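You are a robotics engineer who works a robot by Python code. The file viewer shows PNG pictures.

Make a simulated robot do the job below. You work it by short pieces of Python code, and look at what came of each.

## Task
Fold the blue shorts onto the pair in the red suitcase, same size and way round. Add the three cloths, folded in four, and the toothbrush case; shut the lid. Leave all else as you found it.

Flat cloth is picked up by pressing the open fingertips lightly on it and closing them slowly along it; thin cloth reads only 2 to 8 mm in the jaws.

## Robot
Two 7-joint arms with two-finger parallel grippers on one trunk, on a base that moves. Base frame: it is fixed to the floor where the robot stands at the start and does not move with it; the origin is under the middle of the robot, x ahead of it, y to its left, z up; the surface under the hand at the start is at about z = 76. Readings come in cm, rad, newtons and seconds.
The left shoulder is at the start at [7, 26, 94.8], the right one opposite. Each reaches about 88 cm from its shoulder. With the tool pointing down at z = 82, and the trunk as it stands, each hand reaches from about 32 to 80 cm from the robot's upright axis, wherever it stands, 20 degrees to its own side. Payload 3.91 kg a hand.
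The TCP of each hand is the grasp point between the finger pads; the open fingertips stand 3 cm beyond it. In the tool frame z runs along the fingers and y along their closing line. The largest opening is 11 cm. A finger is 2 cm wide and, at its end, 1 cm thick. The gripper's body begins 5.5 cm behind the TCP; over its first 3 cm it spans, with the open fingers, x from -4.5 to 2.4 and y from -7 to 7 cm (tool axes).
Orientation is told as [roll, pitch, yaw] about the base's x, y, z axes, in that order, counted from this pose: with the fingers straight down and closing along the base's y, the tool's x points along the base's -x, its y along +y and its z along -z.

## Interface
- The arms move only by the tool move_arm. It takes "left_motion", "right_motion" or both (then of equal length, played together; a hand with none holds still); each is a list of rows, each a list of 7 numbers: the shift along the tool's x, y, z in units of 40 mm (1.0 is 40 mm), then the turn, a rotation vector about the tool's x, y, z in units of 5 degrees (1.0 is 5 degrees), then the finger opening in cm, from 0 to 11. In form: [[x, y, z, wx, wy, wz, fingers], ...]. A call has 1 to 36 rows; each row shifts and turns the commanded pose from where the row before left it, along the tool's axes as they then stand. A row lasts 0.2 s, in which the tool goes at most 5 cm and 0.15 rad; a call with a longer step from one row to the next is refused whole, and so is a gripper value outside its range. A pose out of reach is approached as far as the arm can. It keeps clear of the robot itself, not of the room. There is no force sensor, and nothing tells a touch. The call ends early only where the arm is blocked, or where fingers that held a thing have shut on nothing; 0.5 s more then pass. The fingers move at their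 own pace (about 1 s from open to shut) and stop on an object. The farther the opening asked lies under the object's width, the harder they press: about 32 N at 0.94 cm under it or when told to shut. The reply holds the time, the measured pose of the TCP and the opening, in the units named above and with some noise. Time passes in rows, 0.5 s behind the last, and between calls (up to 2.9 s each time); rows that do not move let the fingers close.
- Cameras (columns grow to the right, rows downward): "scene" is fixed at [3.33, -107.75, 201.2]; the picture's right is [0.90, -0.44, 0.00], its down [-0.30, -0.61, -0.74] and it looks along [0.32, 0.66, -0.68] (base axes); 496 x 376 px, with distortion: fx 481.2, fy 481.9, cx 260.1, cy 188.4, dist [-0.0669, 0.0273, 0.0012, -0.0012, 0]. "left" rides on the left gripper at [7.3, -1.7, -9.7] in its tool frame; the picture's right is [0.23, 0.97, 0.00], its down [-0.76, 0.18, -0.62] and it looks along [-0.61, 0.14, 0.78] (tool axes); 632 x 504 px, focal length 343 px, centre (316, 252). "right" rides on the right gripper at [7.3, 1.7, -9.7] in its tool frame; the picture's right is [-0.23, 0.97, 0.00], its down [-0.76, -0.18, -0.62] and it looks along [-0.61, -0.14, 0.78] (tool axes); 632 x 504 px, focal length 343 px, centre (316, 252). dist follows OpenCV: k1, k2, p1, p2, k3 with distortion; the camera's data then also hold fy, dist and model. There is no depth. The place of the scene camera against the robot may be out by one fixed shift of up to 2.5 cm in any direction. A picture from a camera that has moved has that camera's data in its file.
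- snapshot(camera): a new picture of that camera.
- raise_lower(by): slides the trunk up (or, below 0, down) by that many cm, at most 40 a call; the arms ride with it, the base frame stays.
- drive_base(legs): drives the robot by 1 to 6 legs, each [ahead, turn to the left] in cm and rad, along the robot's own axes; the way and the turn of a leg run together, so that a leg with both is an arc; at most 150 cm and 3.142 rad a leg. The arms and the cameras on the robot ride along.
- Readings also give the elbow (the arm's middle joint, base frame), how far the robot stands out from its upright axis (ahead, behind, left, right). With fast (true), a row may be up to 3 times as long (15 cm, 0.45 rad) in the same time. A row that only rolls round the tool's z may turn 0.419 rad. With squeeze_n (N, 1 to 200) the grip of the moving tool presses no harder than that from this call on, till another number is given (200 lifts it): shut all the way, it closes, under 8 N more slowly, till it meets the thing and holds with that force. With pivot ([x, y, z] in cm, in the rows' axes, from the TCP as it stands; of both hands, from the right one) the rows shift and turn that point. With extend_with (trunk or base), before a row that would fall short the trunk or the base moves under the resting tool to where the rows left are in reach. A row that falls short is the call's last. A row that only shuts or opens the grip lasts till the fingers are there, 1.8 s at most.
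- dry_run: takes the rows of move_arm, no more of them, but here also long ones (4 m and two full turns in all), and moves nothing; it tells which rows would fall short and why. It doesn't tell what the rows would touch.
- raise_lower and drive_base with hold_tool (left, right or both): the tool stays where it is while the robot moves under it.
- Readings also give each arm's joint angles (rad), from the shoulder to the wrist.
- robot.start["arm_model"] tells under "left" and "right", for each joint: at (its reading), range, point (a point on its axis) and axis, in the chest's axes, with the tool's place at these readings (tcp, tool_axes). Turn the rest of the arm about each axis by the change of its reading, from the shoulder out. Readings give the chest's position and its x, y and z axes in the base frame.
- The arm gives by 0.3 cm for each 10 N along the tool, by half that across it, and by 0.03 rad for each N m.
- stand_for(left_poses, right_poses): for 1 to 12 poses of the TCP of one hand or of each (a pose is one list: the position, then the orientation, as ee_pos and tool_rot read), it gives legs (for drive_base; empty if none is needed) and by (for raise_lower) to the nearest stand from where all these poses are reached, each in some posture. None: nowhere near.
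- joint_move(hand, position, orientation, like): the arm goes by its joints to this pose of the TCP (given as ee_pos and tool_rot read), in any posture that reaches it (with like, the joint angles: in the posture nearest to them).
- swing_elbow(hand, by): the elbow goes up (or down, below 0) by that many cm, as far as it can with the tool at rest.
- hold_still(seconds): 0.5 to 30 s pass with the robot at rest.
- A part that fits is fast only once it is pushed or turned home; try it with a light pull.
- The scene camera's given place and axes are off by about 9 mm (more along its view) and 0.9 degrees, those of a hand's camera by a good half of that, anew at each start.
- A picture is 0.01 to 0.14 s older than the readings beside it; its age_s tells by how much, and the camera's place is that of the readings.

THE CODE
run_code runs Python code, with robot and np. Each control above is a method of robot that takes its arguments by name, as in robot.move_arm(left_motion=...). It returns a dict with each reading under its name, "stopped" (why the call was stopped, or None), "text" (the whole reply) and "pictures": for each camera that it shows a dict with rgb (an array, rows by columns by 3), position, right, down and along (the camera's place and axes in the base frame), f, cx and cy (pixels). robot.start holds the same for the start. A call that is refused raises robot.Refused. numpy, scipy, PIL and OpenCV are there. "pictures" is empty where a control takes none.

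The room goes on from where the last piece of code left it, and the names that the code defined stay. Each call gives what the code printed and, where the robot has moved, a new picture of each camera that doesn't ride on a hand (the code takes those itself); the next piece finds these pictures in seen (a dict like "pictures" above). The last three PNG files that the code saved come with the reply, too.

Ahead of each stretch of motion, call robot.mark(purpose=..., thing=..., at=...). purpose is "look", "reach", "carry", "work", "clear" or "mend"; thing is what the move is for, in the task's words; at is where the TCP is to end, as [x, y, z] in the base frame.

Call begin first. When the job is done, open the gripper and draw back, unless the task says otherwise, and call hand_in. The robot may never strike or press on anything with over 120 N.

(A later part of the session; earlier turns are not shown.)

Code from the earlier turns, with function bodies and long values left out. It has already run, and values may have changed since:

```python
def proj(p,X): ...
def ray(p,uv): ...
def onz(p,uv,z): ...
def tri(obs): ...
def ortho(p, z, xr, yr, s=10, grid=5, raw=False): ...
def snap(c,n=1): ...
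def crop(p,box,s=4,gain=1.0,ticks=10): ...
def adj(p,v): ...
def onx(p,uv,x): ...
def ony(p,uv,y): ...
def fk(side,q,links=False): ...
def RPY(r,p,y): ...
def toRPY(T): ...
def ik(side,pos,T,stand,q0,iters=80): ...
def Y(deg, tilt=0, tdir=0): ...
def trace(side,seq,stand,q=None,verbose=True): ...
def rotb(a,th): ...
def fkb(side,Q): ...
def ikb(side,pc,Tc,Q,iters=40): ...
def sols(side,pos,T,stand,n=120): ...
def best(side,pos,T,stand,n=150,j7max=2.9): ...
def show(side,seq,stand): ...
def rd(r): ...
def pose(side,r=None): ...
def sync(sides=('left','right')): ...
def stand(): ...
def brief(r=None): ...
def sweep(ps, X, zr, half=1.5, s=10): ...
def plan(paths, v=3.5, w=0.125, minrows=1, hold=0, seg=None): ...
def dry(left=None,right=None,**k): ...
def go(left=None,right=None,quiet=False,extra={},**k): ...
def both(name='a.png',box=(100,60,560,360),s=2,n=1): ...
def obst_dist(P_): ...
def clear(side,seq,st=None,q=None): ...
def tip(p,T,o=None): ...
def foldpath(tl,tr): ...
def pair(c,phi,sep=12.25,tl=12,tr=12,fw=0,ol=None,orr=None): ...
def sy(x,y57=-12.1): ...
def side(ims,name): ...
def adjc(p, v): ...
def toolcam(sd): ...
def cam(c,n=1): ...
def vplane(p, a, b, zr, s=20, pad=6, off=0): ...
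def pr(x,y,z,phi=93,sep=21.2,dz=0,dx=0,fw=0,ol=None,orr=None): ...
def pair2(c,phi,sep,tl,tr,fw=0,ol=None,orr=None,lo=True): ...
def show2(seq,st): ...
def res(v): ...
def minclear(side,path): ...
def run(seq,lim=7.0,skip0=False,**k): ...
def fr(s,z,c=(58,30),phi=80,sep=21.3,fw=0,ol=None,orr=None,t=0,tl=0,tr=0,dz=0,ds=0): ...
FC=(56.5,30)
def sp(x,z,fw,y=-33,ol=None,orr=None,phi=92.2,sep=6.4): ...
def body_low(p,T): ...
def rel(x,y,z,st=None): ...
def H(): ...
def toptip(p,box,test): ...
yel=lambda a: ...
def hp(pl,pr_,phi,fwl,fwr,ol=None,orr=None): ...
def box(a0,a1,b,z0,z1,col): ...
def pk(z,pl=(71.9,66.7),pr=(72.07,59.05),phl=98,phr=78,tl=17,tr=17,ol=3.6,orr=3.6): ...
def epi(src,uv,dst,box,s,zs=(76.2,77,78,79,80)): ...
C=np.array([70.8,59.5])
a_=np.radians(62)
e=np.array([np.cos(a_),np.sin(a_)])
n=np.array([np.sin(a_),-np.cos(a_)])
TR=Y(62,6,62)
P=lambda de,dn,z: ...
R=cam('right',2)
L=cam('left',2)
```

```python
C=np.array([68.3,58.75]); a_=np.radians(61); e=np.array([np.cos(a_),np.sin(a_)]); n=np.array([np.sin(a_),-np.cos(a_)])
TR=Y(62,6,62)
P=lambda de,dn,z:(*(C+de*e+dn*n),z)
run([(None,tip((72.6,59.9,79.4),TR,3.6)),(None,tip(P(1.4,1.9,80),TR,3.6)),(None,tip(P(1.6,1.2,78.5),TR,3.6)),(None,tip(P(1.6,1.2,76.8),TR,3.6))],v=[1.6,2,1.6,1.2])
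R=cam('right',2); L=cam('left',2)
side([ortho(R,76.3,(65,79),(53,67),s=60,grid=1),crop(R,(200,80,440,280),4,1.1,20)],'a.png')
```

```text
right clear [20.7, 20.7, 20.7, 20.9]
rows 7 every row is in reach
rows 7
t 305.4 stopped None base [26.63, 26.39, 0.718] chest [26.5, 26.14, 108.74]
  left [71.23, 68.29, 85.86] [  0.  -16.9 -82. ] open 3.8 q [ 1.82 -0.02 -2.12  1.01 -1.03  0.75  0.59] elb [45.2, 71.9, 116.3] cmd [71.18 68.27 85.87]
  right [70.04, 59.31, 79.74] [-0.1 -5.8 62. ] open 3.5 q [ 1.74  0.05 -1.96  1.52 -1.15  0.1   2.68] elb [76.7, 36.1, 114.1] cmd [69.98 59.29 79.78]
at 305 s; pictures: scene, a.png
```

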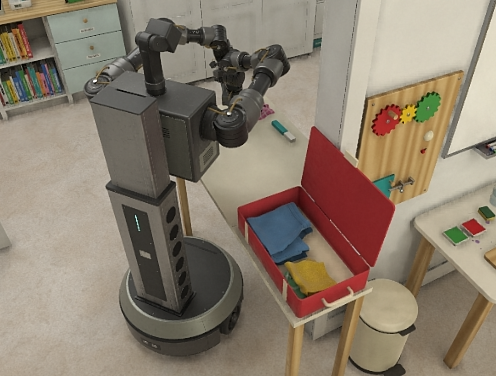

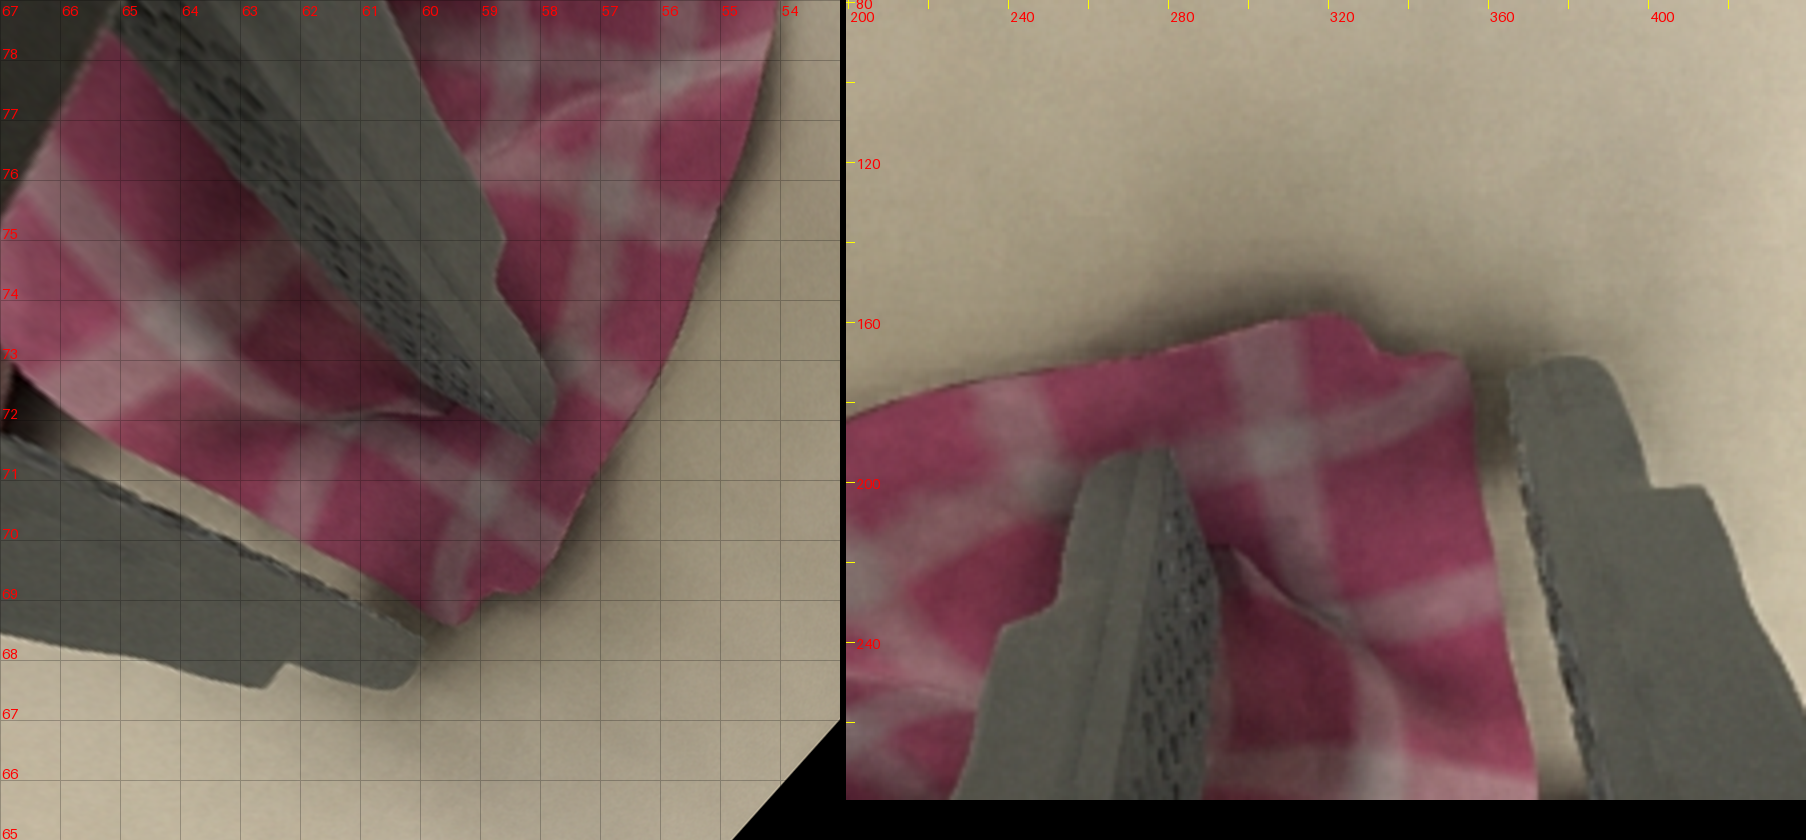

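```python
run([(None,tip(P(1.45,1.1,75.95),TR,3.6))],v=0.6)
go(right=[(None,None,0)],seg=[6],hold=2)
R=cam('right',2); L=cam('left',2)
side([crop(R,(200,80,440,280),4,1.1,20),crop(L,(220,100,420,300),4,1.1,20)],'a.png')
```

```text
right clear [20.9]
rows 2 every row is in reach
rows 2
t 306.1 stopped None base [26.63, 26.39, 0.718] chest [26.44, 26.09, 108.75]
  left [71.19, 68.25, 85.92] [  0.  -16.9 -82. ] open 3.8 q [ 1.82 -0.02 -2.12  1.01 -1.03  0.75  0.59] elb [45.21, 71.9, 116.4] cmd [71.18 68.27 85.87]
  right [69.89, 59.23, 79.21] [-0.2 -6.  62. ] open 3.5 q [ 1.73  0.05 -1.97  1.52 -1.15  0.08  2.68] elb [76.7, 36.2, 113.6] cmd [69.82 59.21 78.93]
rows 9
t 309.9 stopped None base [26.63, 26.39, 0.718] chest [26.45, 26.08, 108.74]
  left [71.19, 68.24, 85.91] [  0.  -16.9 -82. ] open 3.8 q [ 1.82 -0.02 -2.12  1.01 -1.03  0.75  0.59] elb [45.2, 71.9, 116.3] cmd [71.18 68.27 85.87]
  right [69.86, 59.24, 79.22] [-0.3 -6.  61.9] open 0.2 q [ 1.73  0.05 -1.96  1.52 -1.15  0.08  2.68] elb [76.7, 36.2, 113.6] cmd [69.82 59.21 78.93]
at 310 s; pictures: scene, a.png
```

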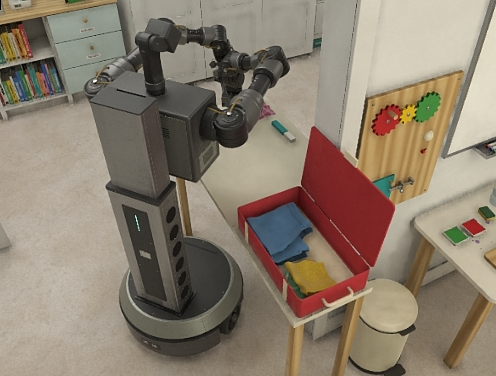

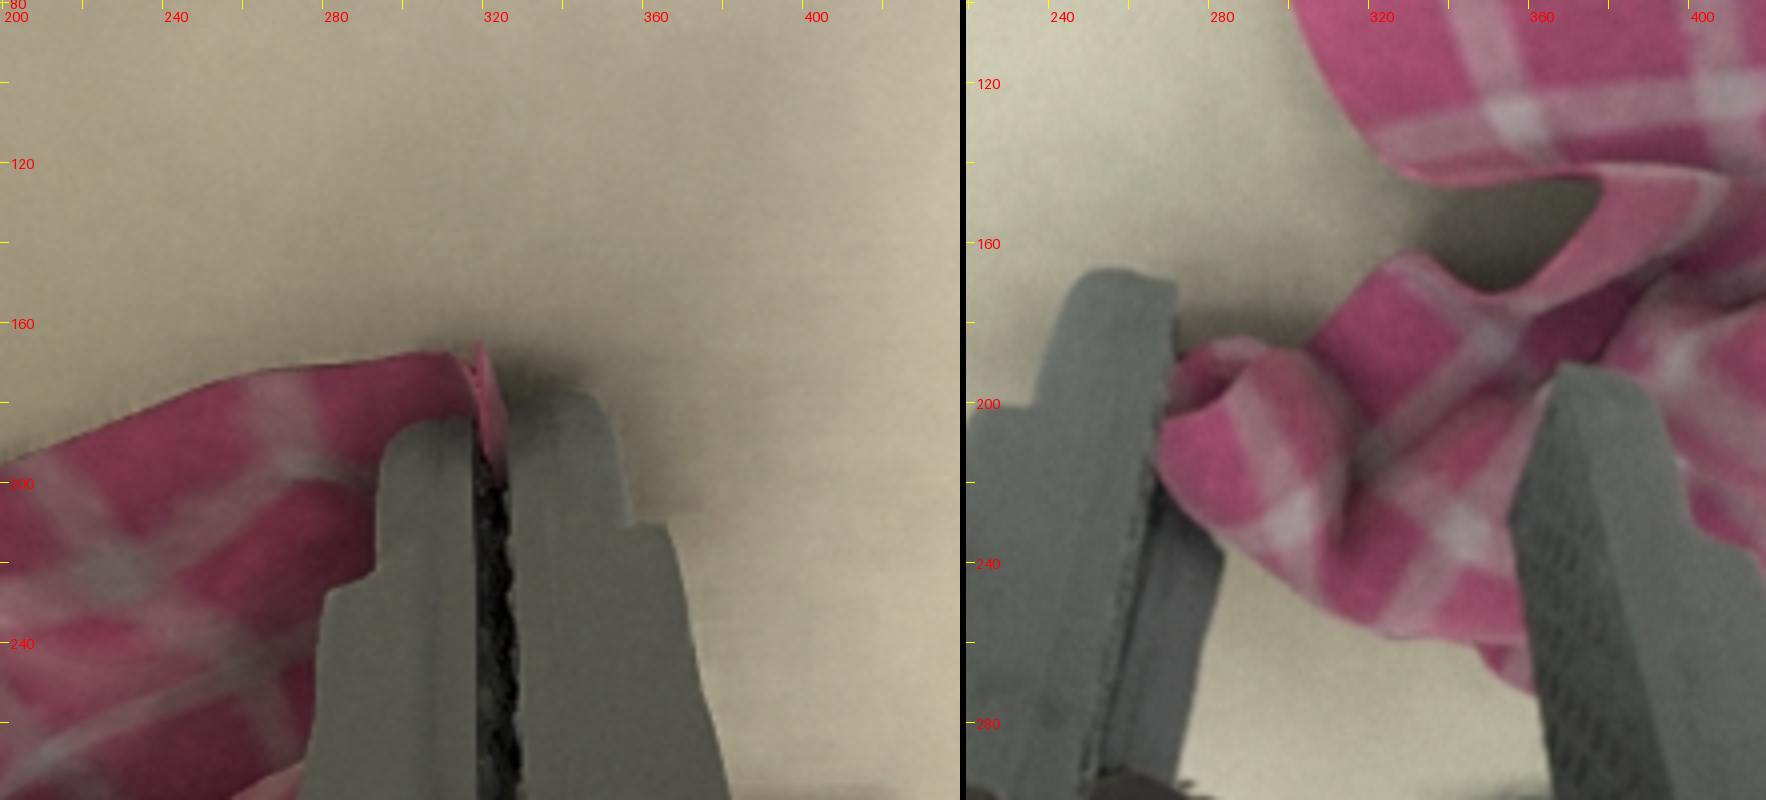

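```python
robot.mark(purpose='reach',thing='pink cloth',at=[71.6,67.3,79])
TL=Y(293,6,293)
run([(tip((71.2,67.8,82.5),Y(285,12,285),3.8),tip((69.5,57.3,78.5),Y(66,8,66))),(tip((71.0,67.4,80.6),TL,3.8),tip((69.0,53.5,79.5),Y(76,9,76)))],v=1.4,w=0.09)
R=cam('right',2); L=cam('left',2)
side([ortho(p,76.3,(65,82),(58,74),s=50,grid=1) for p in (L,R)],'a.png')
side([crop(L,(200,60,440,280),4,1.1,20),crop(R,(200,100,440,320),4,1.1,20)],'b.png')
```

```text
left clear [68.0, 65.5]
right clear [20.2, 19.0]
rows 7 every row is in reach
rows 7
t 311.7 stopped None base [26.63, 26.39, 0.718] chest [26.51, 26.12, 108.75]
  left [70.95, 67.73, 83.55] [  0.   -5.9 -66.9] open 3.8 q [ 1.81 -0.05 -2.09  1.11 -1.09  0.51  0.92] elb [45.9, 70.9, 116.0] cmd [70.88 67.69 83.58]
  right [68.95, 53.07, 82.45] [ 0.  -8.7 75.8] open 0.2 q [ 1.82  0.22 -1.94  1.88 -1.12  0.    2.61] elb [80.1, 30.8, 116.9] cmd [68.89 53.04 82.46]
at 312 s; pictures: scene, a.png, b.png
```

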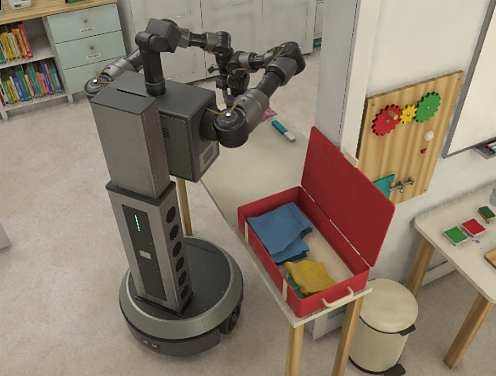

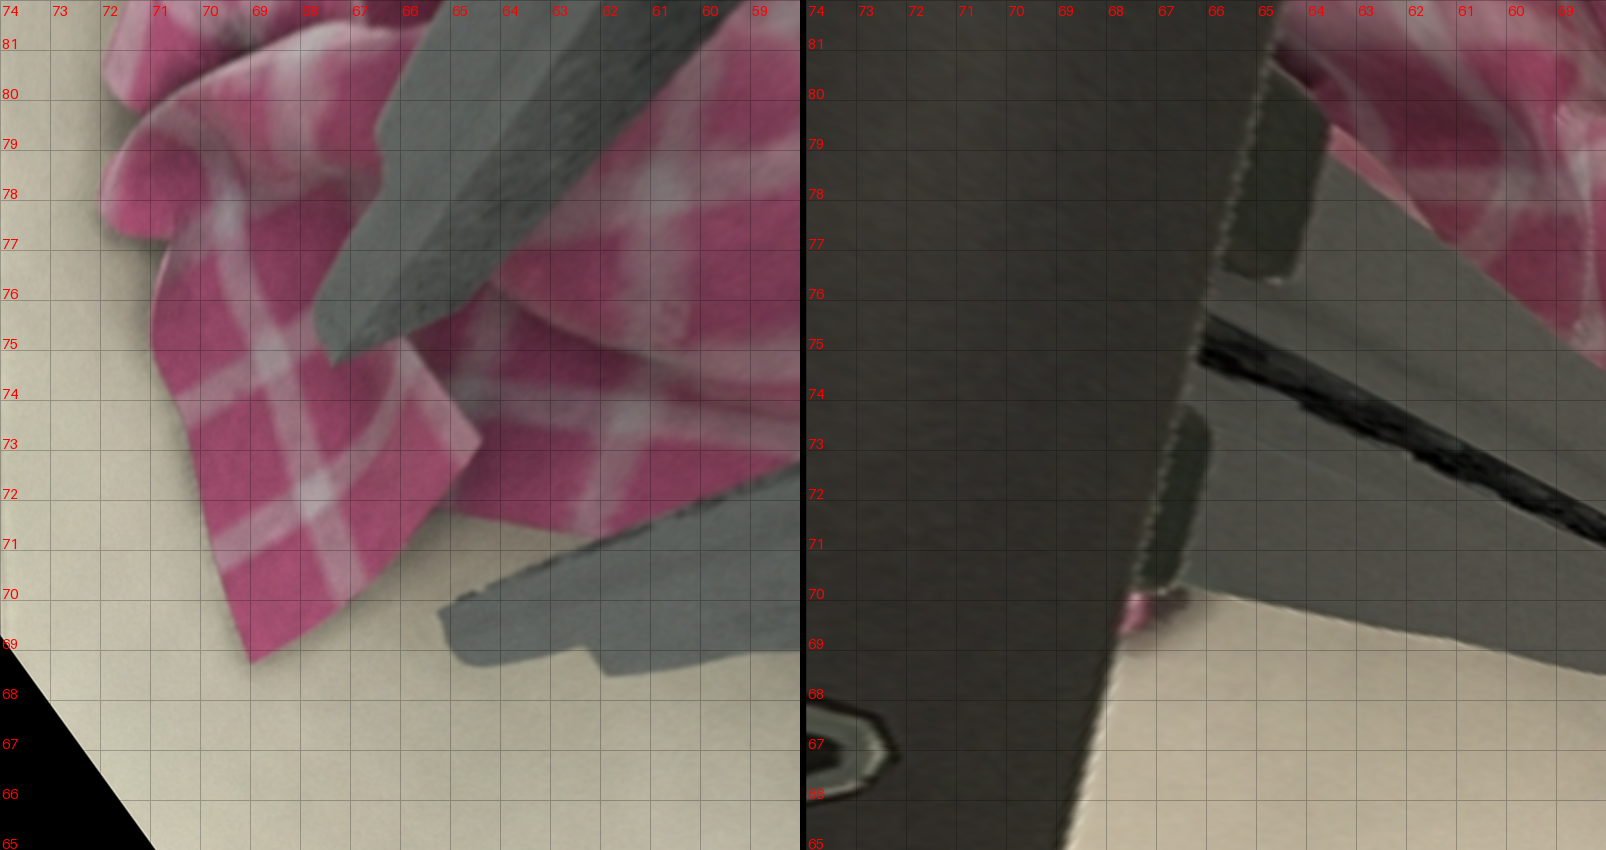

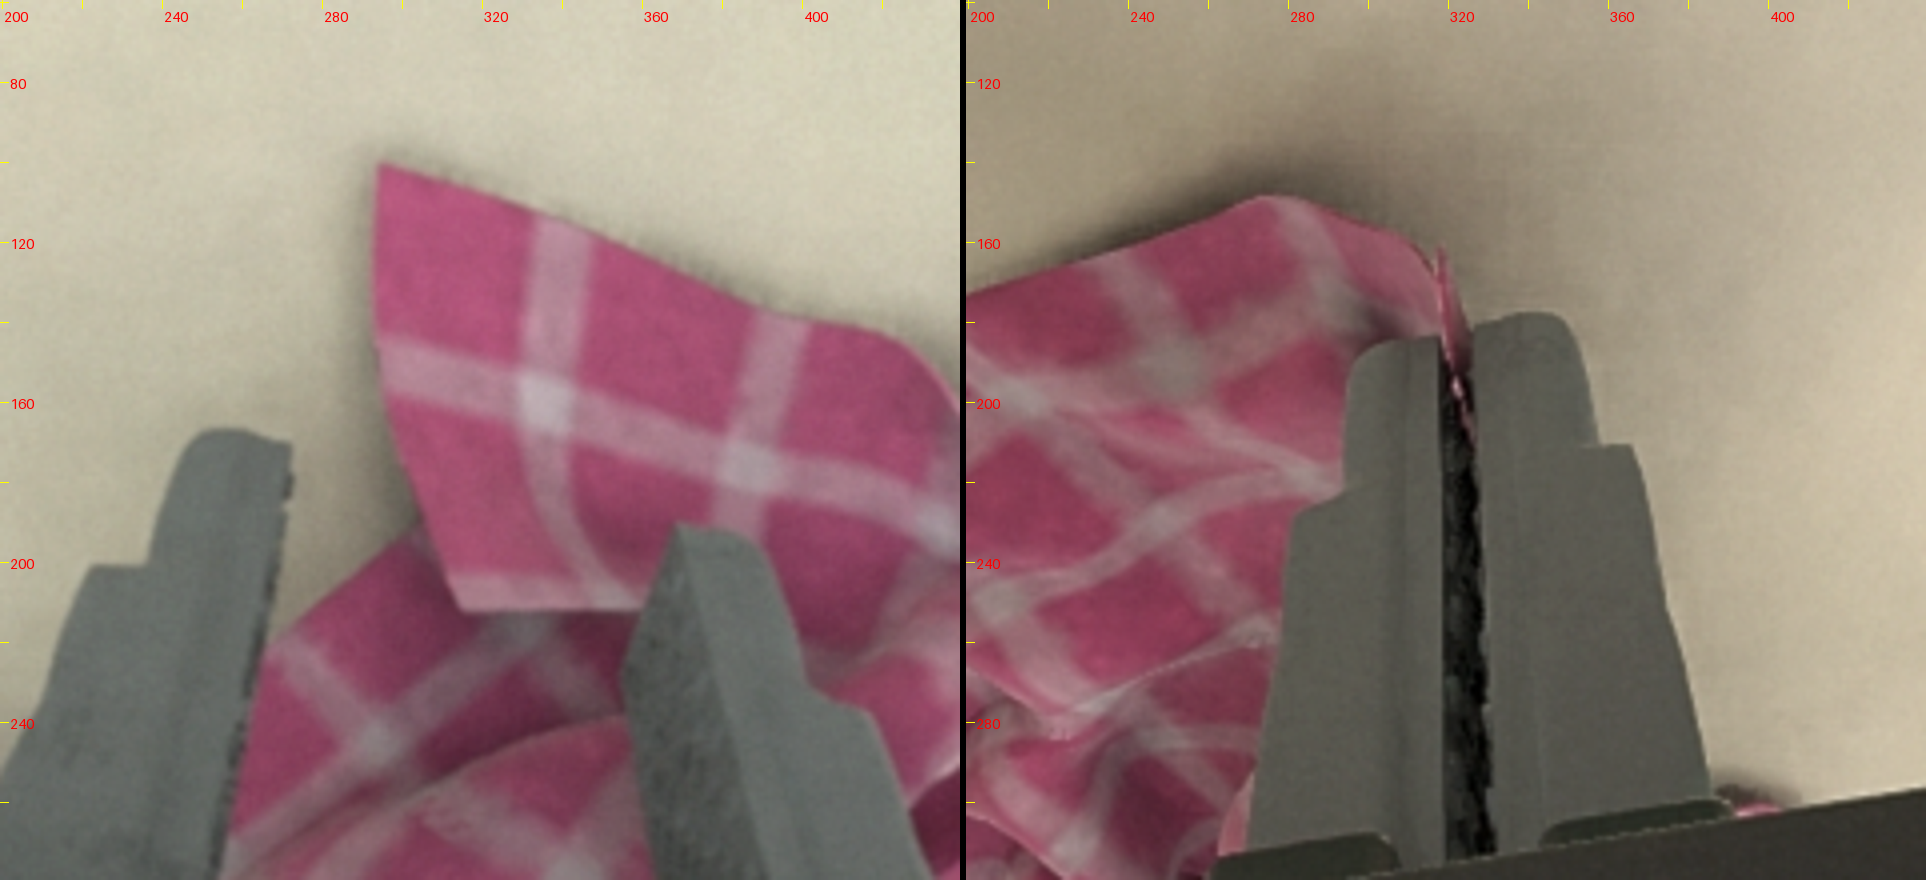

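```python
TL=Y(291,5,291)
run([(tip((70.65,67.9,78.6),TL,3.6),None),(tip((70.65,67.9,76.8),TL,3.6),None)],v=[1.5,1.2])
L=cam('left',2)
side([ortho(L,76.3,(65,79),(60,74),s=60,grid=1),crop(L,(200,80,440,280),4,1.1,20)],'a.png')
```

```text
left clear [65.5, 65.8]
rows 3 every row is in reach
rows 3
t 312.8 stopped None base [26.63, 26.39, 0.718] chest [26.5, 26.13, 108.75]
  left [70.58, 68.18, 79.74] [ -0.1  -5.3 -69.1] open 3.5 q [ 1.74 -0.06 -2.13  1.09 -1.06  0.47  0.88] elb [46.3, 71.1, 113.6] cmd [70.56 68.14 79.79]
  right [68.93, 53.07, 82.42] [-0.1 -8.7 75.7] open 0.2 q [ 1.82  0.22 -1.94  1.88 -1.12  0.    2.61] elb [80.1, 30.8, 116.9] cmd [68.89 53.04 82.46]
at 313 s; pictures: scene, a.png
```

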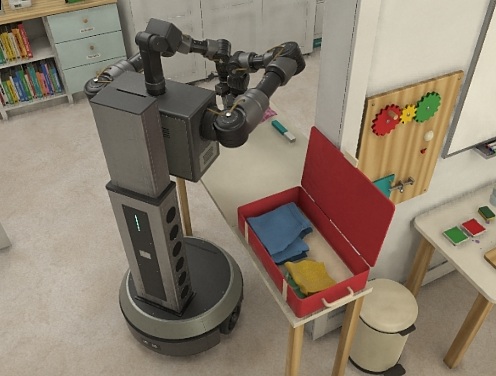

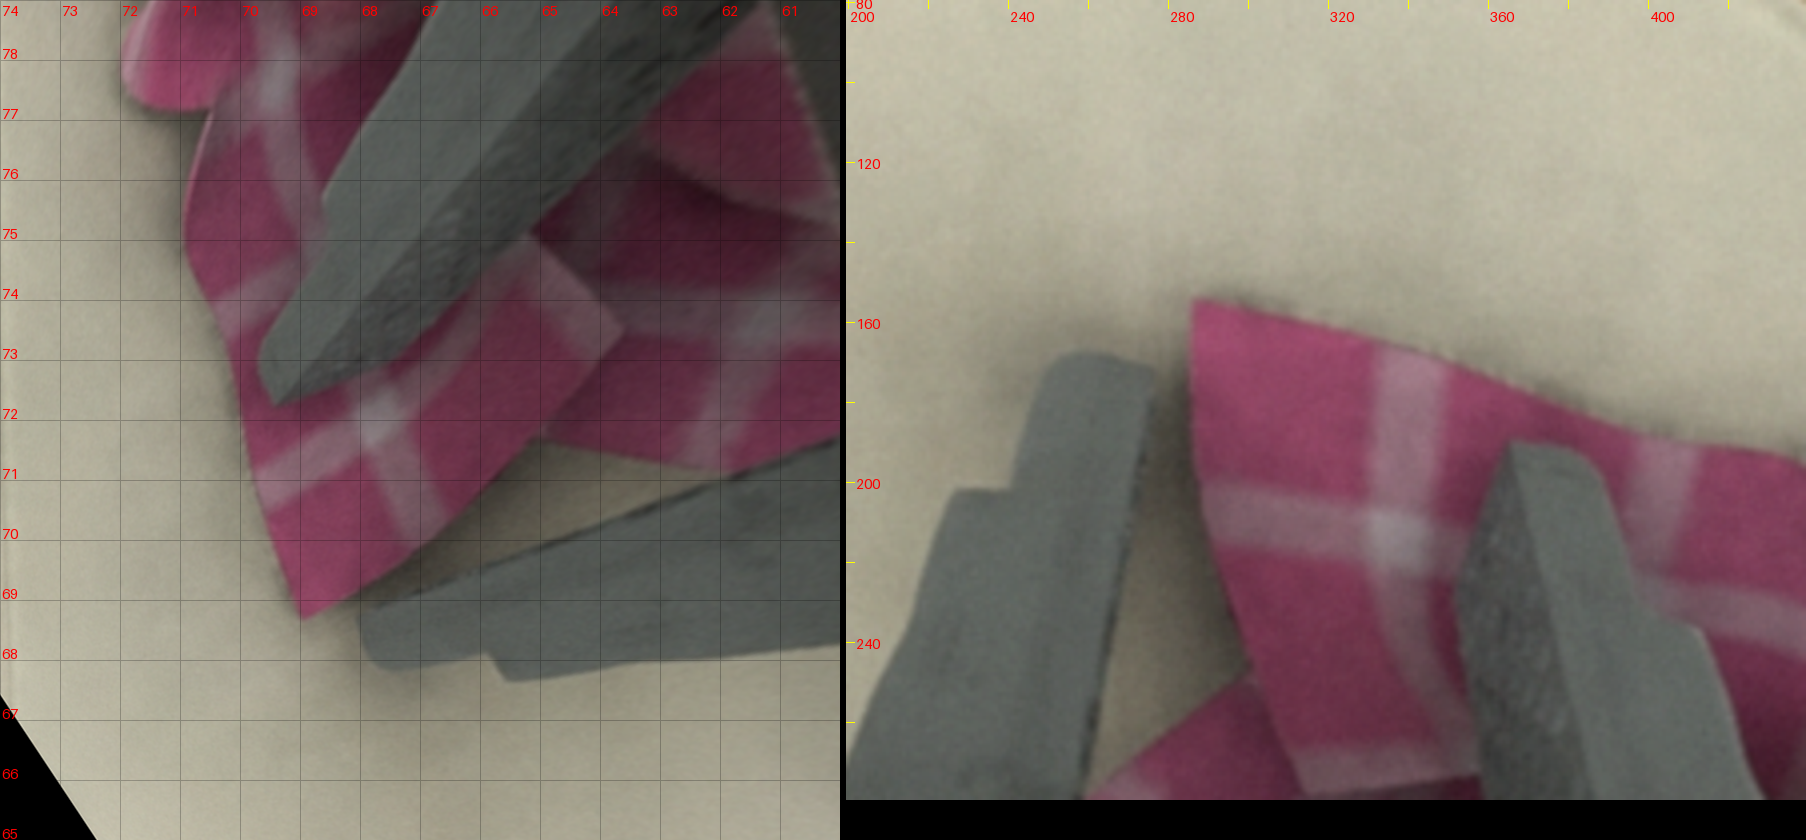

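```python
run([(tip((70.7,67.6,75.95),TL,3.6),None)],v=0.6)
go(left=[(None,None,0)],seg=[6],hold=2)
L=cam('left',2)
crop(L,(200,80,440,280),4,1.1,20).save('a.png')
```

```text
left clear [65.7]
rows 2 every row is in reach
rows 2
t 313.7 stopped None base [26.63, 26.39, 0.718] chest [26.43, 26.08, 108.76]
  left [70.7, 67.88, 79.23] [  0.3  -5.1 -69. ] open 3.5 q [ 1.73 -0.06 -2.13  1.09 -1.05  0.45  0.88] elb [46.4, 70.9, 113.2] cmd [70.61 67.84 78.94]
  right [68.87, 53.04, 82.46] [-0.1 -8.7 75.8] open 0.2 q [ 1.82  0.22 -1.94  1.88 -1.12  0.    2.61] elb [80.1, 30.8, 116.9] cmd [68.89 53.04 82.46]
rows 9
t 321.6 stopped None base [26.63, 26.39, 0.718] chest [26.41, 26.06, 108.75]
  left [70.65, 67.87, 79.34] [  0.2  -5.2 -68.8] open 0.28 q [ 1.73 -0.06 -2.12  1.09 -1.06  0.46  0.88] elb [46.4, 71.0, 113.2] cmd [70.61 67.84 78.94]
  right [68.85, 53.03, 82.48] [-0.1 -8.7 75.7] open 0.2 q [ 1.82  0.22 -1.94  1.88 -1.12  0.    2.61] elb [80.1, 30.8, 116.9] cmd [68.89 53.04 82.46]
at 322 s; pictures: scene, a.png
```

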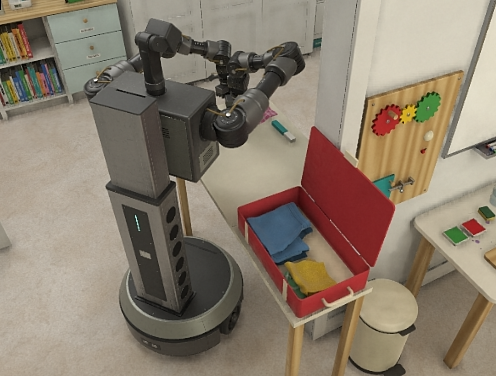

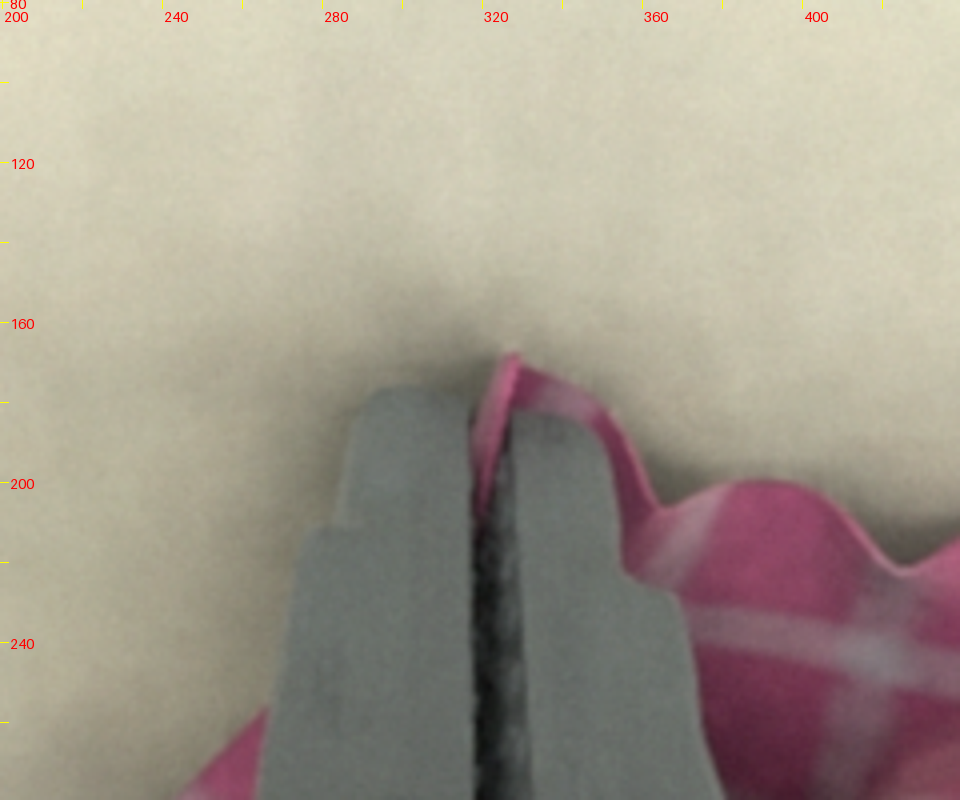

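```python
robot.mark(purpose='carry',thing='pink cloth',at=[49,33,107])
run([pair2((70,61,83),90,17,5,6,0),pair2((69.5,61,92),91,18.5,4,4,0),pair2((66,61,100),92,19,3,3,0),pair2((60.5,61.5,104.5),94,19,3,3,0)],v=[1.6,2.4,2.6,2.4],w=0.09)
both('a.png',(120,20,520,320))
```

```text
left clear [65.9, 65.8, 65.5, 66.1]
right clear [18.6, 18.5, 18.7, 19.4]
rows 16 every row is in reach
rows 16
t 325.3 stopped None base [26.63, 26.39, 0.718] chest [26.51, 26.12, 108.75]
  left [59.92, 71.2, 107.48] [ -0.2  -2.9 -86.2] open 0.17 q [ 2.34  0.15 -2.11  1.42 -1.28  0.84  0.55] elb [34.2, 71.3, 133.8] cmd [ 59.83  71.13 107.5 ]
  right [61.24, 51.9, 107.47] [ 0.  -3.  93.9] open 0.2 q [ 2.34  0.14 -1.74  1.82 -1.25  0.69  2.4 ] elb [71.0, 27.3, 134.9] cmd [ 61.17  51.87 107.5 ]
at 326 s; pictures: scene, a.png
```

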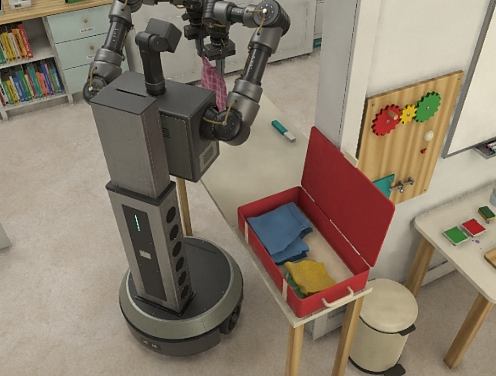

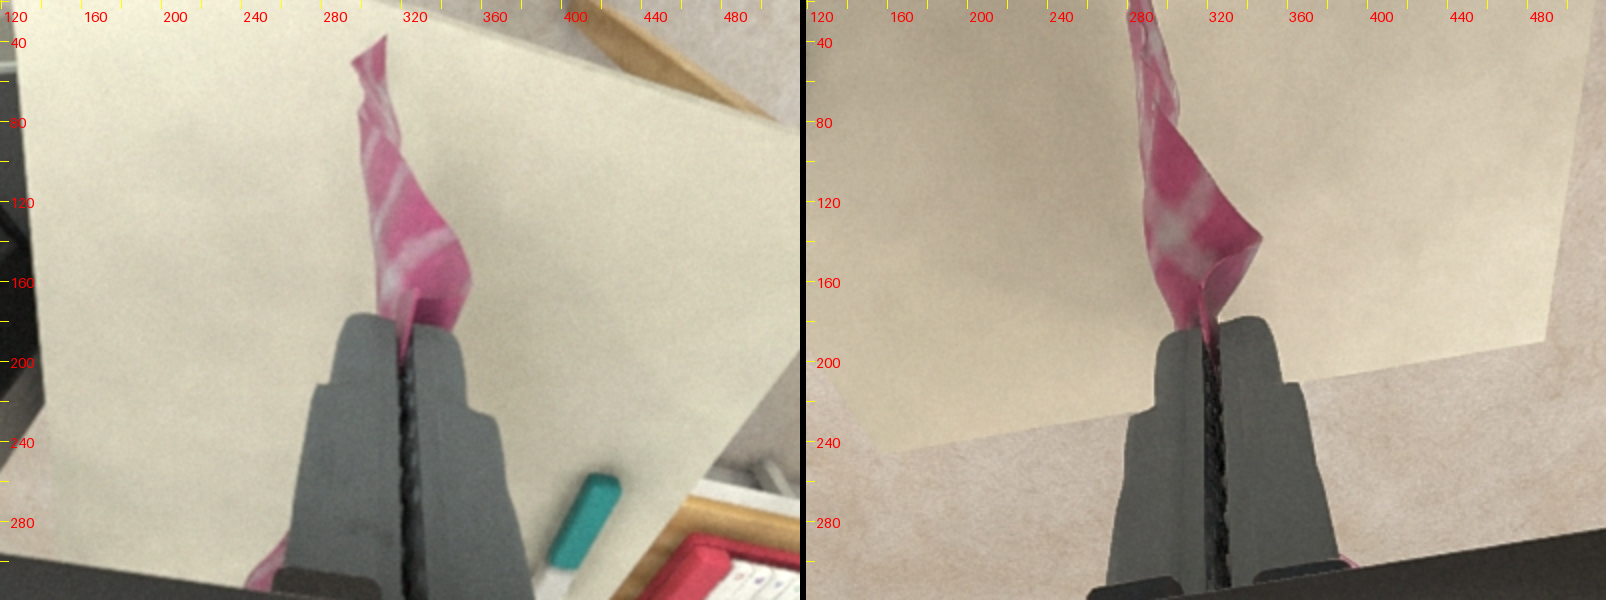

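```python
r=rd(robot.drive_base(legs=[[-27,0.44],[0,-0.69]])); sync(); brief(); print(r['stopped'])
S=cam('scene',3); L=cam('left',2); R=cam('right',2)
pl=pose('left'); pr=pose('right')
tl=pl[0]+3*pl[1][:,2]; tr=pr[0]+3*pr[1][:,2]; print(np.round(tl,1),np.round(tr,1))
crop(S,(170,60,300,190),7,1.1,10).save('a.png')
both('b.png',(120,0,520,320))
```

```text
t 332.0 stopped None base [10.59, 4.94, 0.474] chest [10.54, 4.57, 108.76]
  left [53.46, 40.63, 107.45] [  0.2  -3.1 -99.6] open 0.17 q [ 2.33  0.16 -2.1   1.44 -1.27  0.84  0.55] elb [28.4, 47.0, 133.7] cmd [ 53.46  40.63 107.45]
  right [50.35, 21.51, 107.46] [ 0.  -3.  80.6] open 0.2 q [ 2.34  0.14 -1.74  1.83 -1.25  0.69  2.39] elb [54.2, -4.7, 134.8] cmd [ 50.35  21.51 107.46]
None
[ 53.4  40.5 104.5] [ 50.4  21.7 104.5]
at 335 s; pictures: scene, a.png, b.png
```

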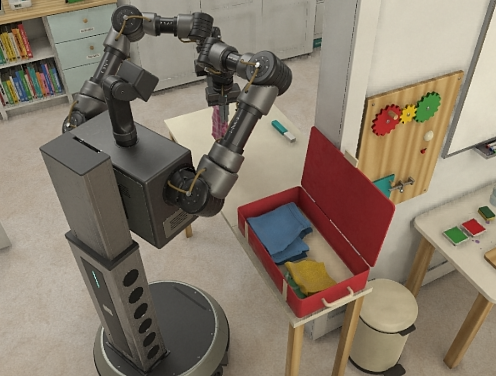

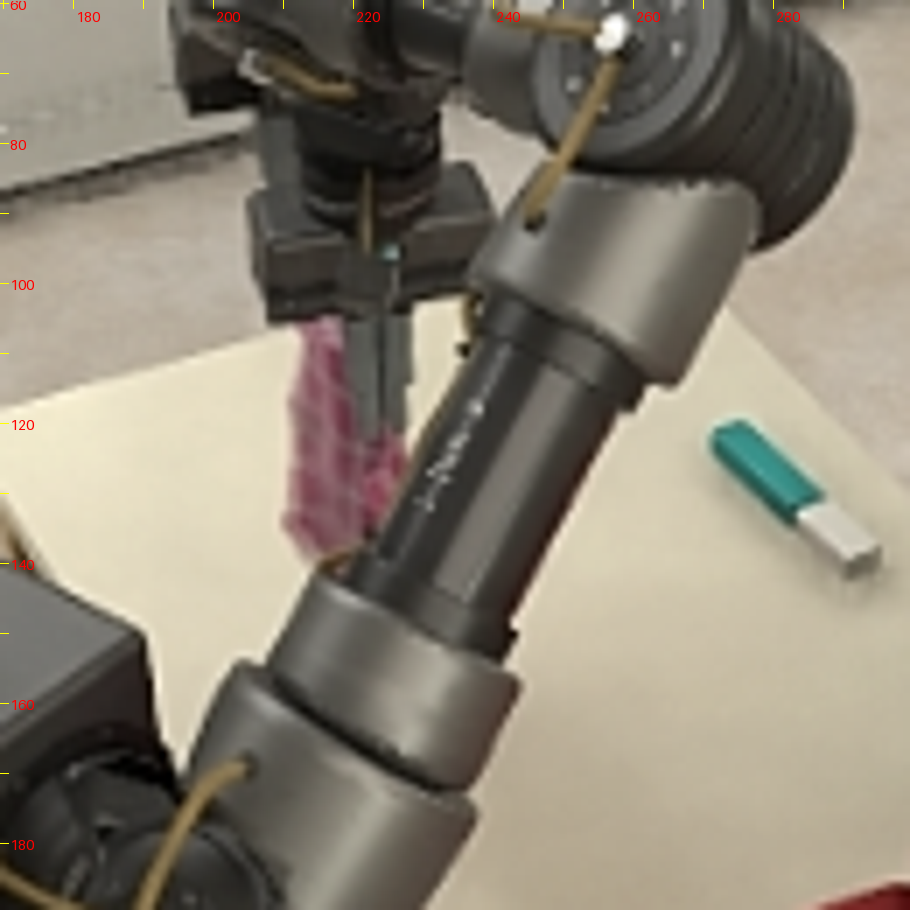

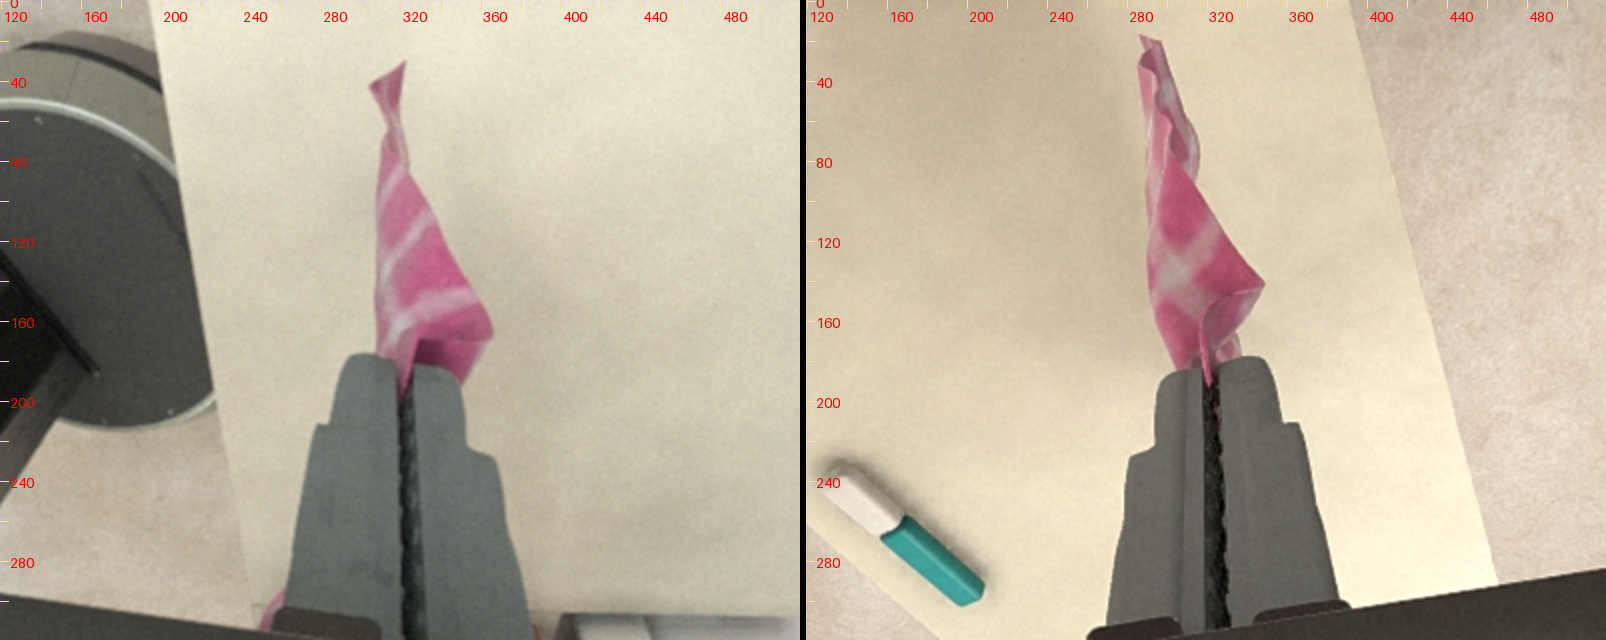

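```python
for s_,l_ in (((210,134),(297,42)),((213.5,139.5),(315,30)),((210,134),(315,30))):
    X,res=tri([(S,s_),(L,l_)]); print(np.round(X,1),np.round(res,1), np.round(np.linalg.norm(X-tl),1))
u=(tl-tr)/np.linalg.norm(tl-tr)
for nm,p,uv,t,sg in (('L',L,(315,30),tl,1),('L',L,(297,42),tl,1),('R',R,(287,17),tr,-1),('R',R,(297,21),tr,-1)):
    print(nm,[(z,np.round(sg*np.dot(np.array(onz(p,uv,z))-t,u),1)) for z in (79,81,82,83,85)])
side([crop(L,(270,10,380,220),5,1.1,10),crop(R,(260,0,370,210),5,1.1,10)],'a.png')
```

```text
[51.9 42.6 84.4] [[-0.5  0. ]
 [ 2.2  0.9]] 20.2
[53.3 43.  80.9] [[-0.5  0. ]
 [ 2.1  0.8]] 23.7
[52.8 43.6 83.6] [[ 0.9 -0.1]
 [-4.2 -1.9]] 21.1
L [(79, np.float64(2.3)), (81, np.float64(2.5)), (82, np.float64(2.7)), (83, np.float64(2.8)), (85, np.float64(3.1))]
L [(79, np.float64(0.9)), (81, np.float64(1.3)), (82, np.float64(1.5)), (83, np.float64(1.7)), (85, np.float64(2.0))]
R [(79, np.float64(4.1)), (81, np.float64(4.3)), (82, np.float64(4.4)), (83, np.float64(4.5)), (85, np.float64(4.7))]
R [(79, np.float64(3.6)), (81, np.float64(3.8)), (82, np.float64(3.9)), (83, np.float64(4.0)), (85, np.float64(4.3))]
at 335 s; pictures: a.png
```

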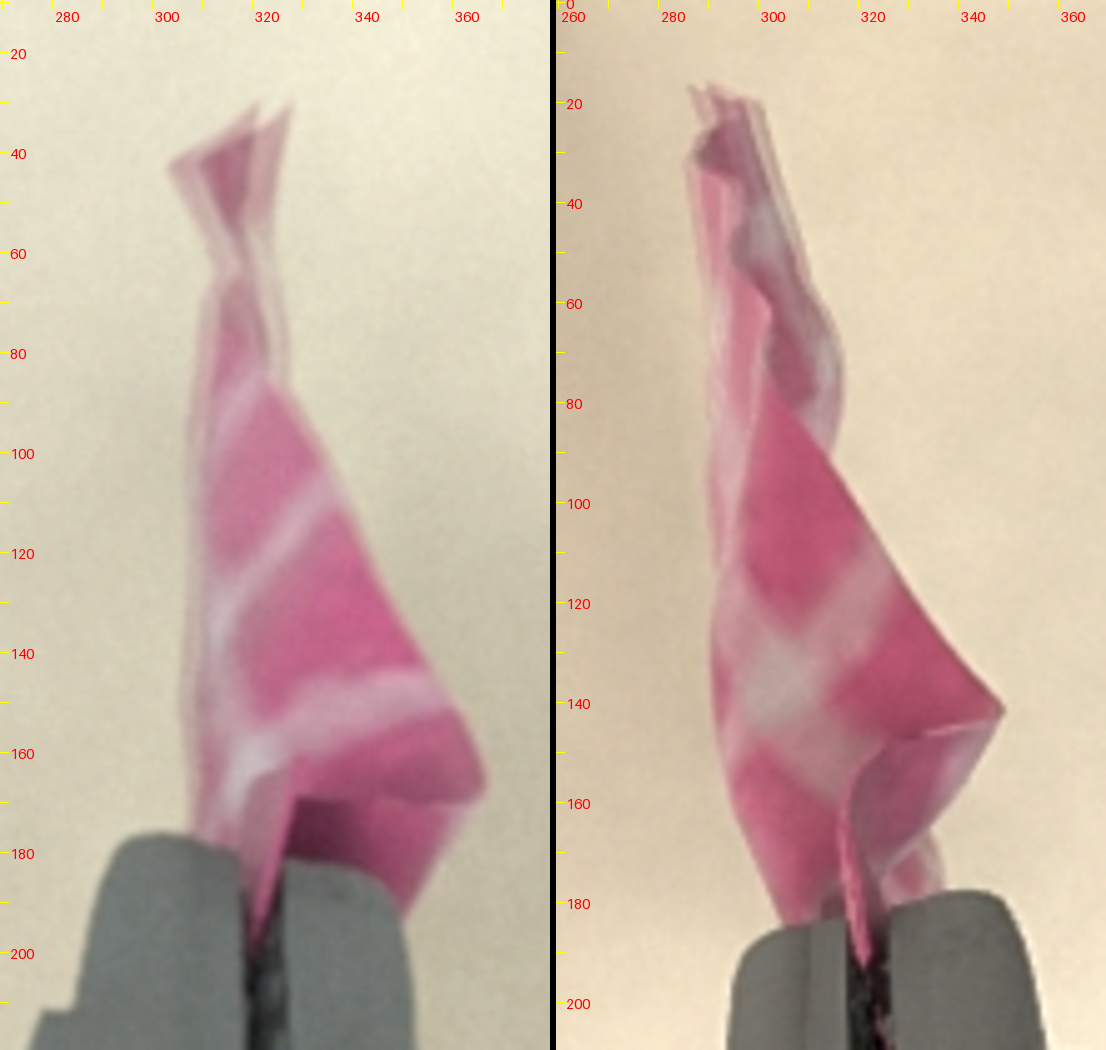

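```python
w=fr(-8.3,101,FC,dz=1,ds=1,tl=3,tr=3); print(np.round(w[0][0],2),np.round(w[1][0],2))
w=fr(-8.3,101,FC,tl=3,tr=3); print(np.round(w[0][0],2),np.round(w[1][0],2))
robot.mark(purpose='work',thing='pink cloth',at=[66,28.3,82])
run([fr(-8.3,101,FC,sep=21.4,tl=3,tr=3)],v=1.0)
L=cam('left',1); R=cam('right',1)
pl=pose('left'); pr=pose('right')
tl=pl[0]+3*pl[1][:,2]; tr=pr[0]+3*pr[1][:,2]; print(np.round(tl,1),np.round(tr,1))
side([crop(L,(240,0,400,320),3,1.1,10),crop(R,(240,0,400,320),3,1.1,10)],'a.png')
```

```text
[ 50.7  42.  104.5] [ 45.96  20.89 103.5 ]
[ 50.2   42.08 104.  ] [ 46.45  20.8  104.  ]
left clear [43.2]
right clear [17.0]
rows 7 every row is in reach
rows 7
t 336.4 stopped None base [10.59, 4.94, 0.474] chest [10.56, 4.56, 108.73]
  left [50.17, 42.12, 103.99] [   0.2   -3.1 -100. ] open 0.17 q [ 2.33  0.28 -2.1   1.66 -1.18  0.73  0.68] elb [26.1, 50.9, 133.0] cmd [ 50.21  42.13 104.  ]
  right [46.41, 20.74, 103.98] [-0.1 -3.  80.1] open 0.2 q [ 2.32  0.12 -1.72  2.   -1.15  0.61  2.62] elb [54.4, -3.9, 134.3] cmd [ 46.44  20.75 104.  ]
[ 50.2  42.  101. ] [ 46.4  20.9 101. ]
at 337 s; pictures: scene, a.png
```

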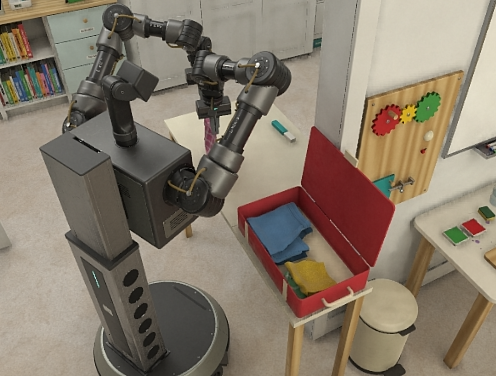

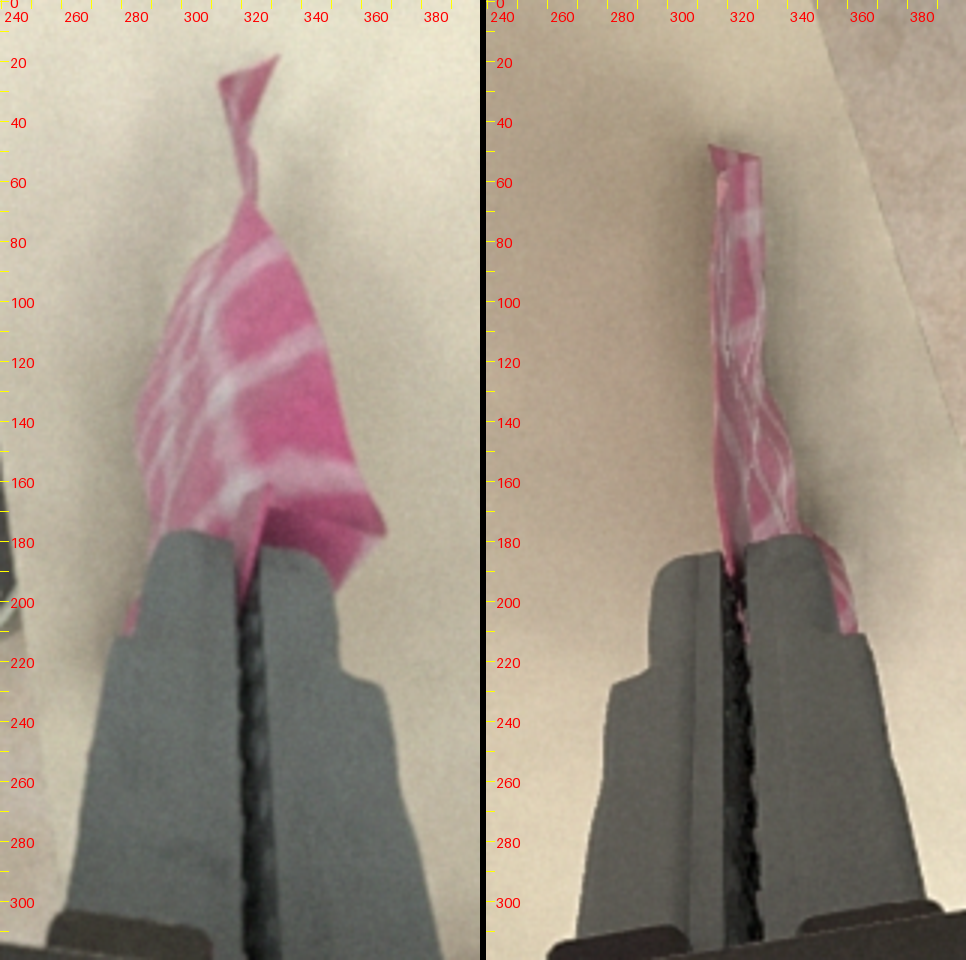

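```python
ims=[]
for i in range(2):
    L=cam('left',1); R=cam('right',1)
    ims+= [crop(L,(240,0,400,320),3,1.1,10),crop(R,(240,0,400,320),3,1.1,10)]
side(ims,'a.png')
u=(tl-tr)/np.linalg.norm(tl-tr)
for nm,p,t,sg in (('L',L,tl,1),('R',R,tr,-1)):
    print(nm,[(v_,np.round(sg*np.dot(np.array(onz(p,(315,v_),78))-t,u),1).item()) for v_ in (20,30,40,50)])
```

```text
L [(20, 3.3), (30, 2.6), (40, 1.9), (50, 1.1)]
R [(20, 3.6), (30, 2.8), (40, 2.1), (50, 1.3)]
at 339 s; pictures: a.png
```

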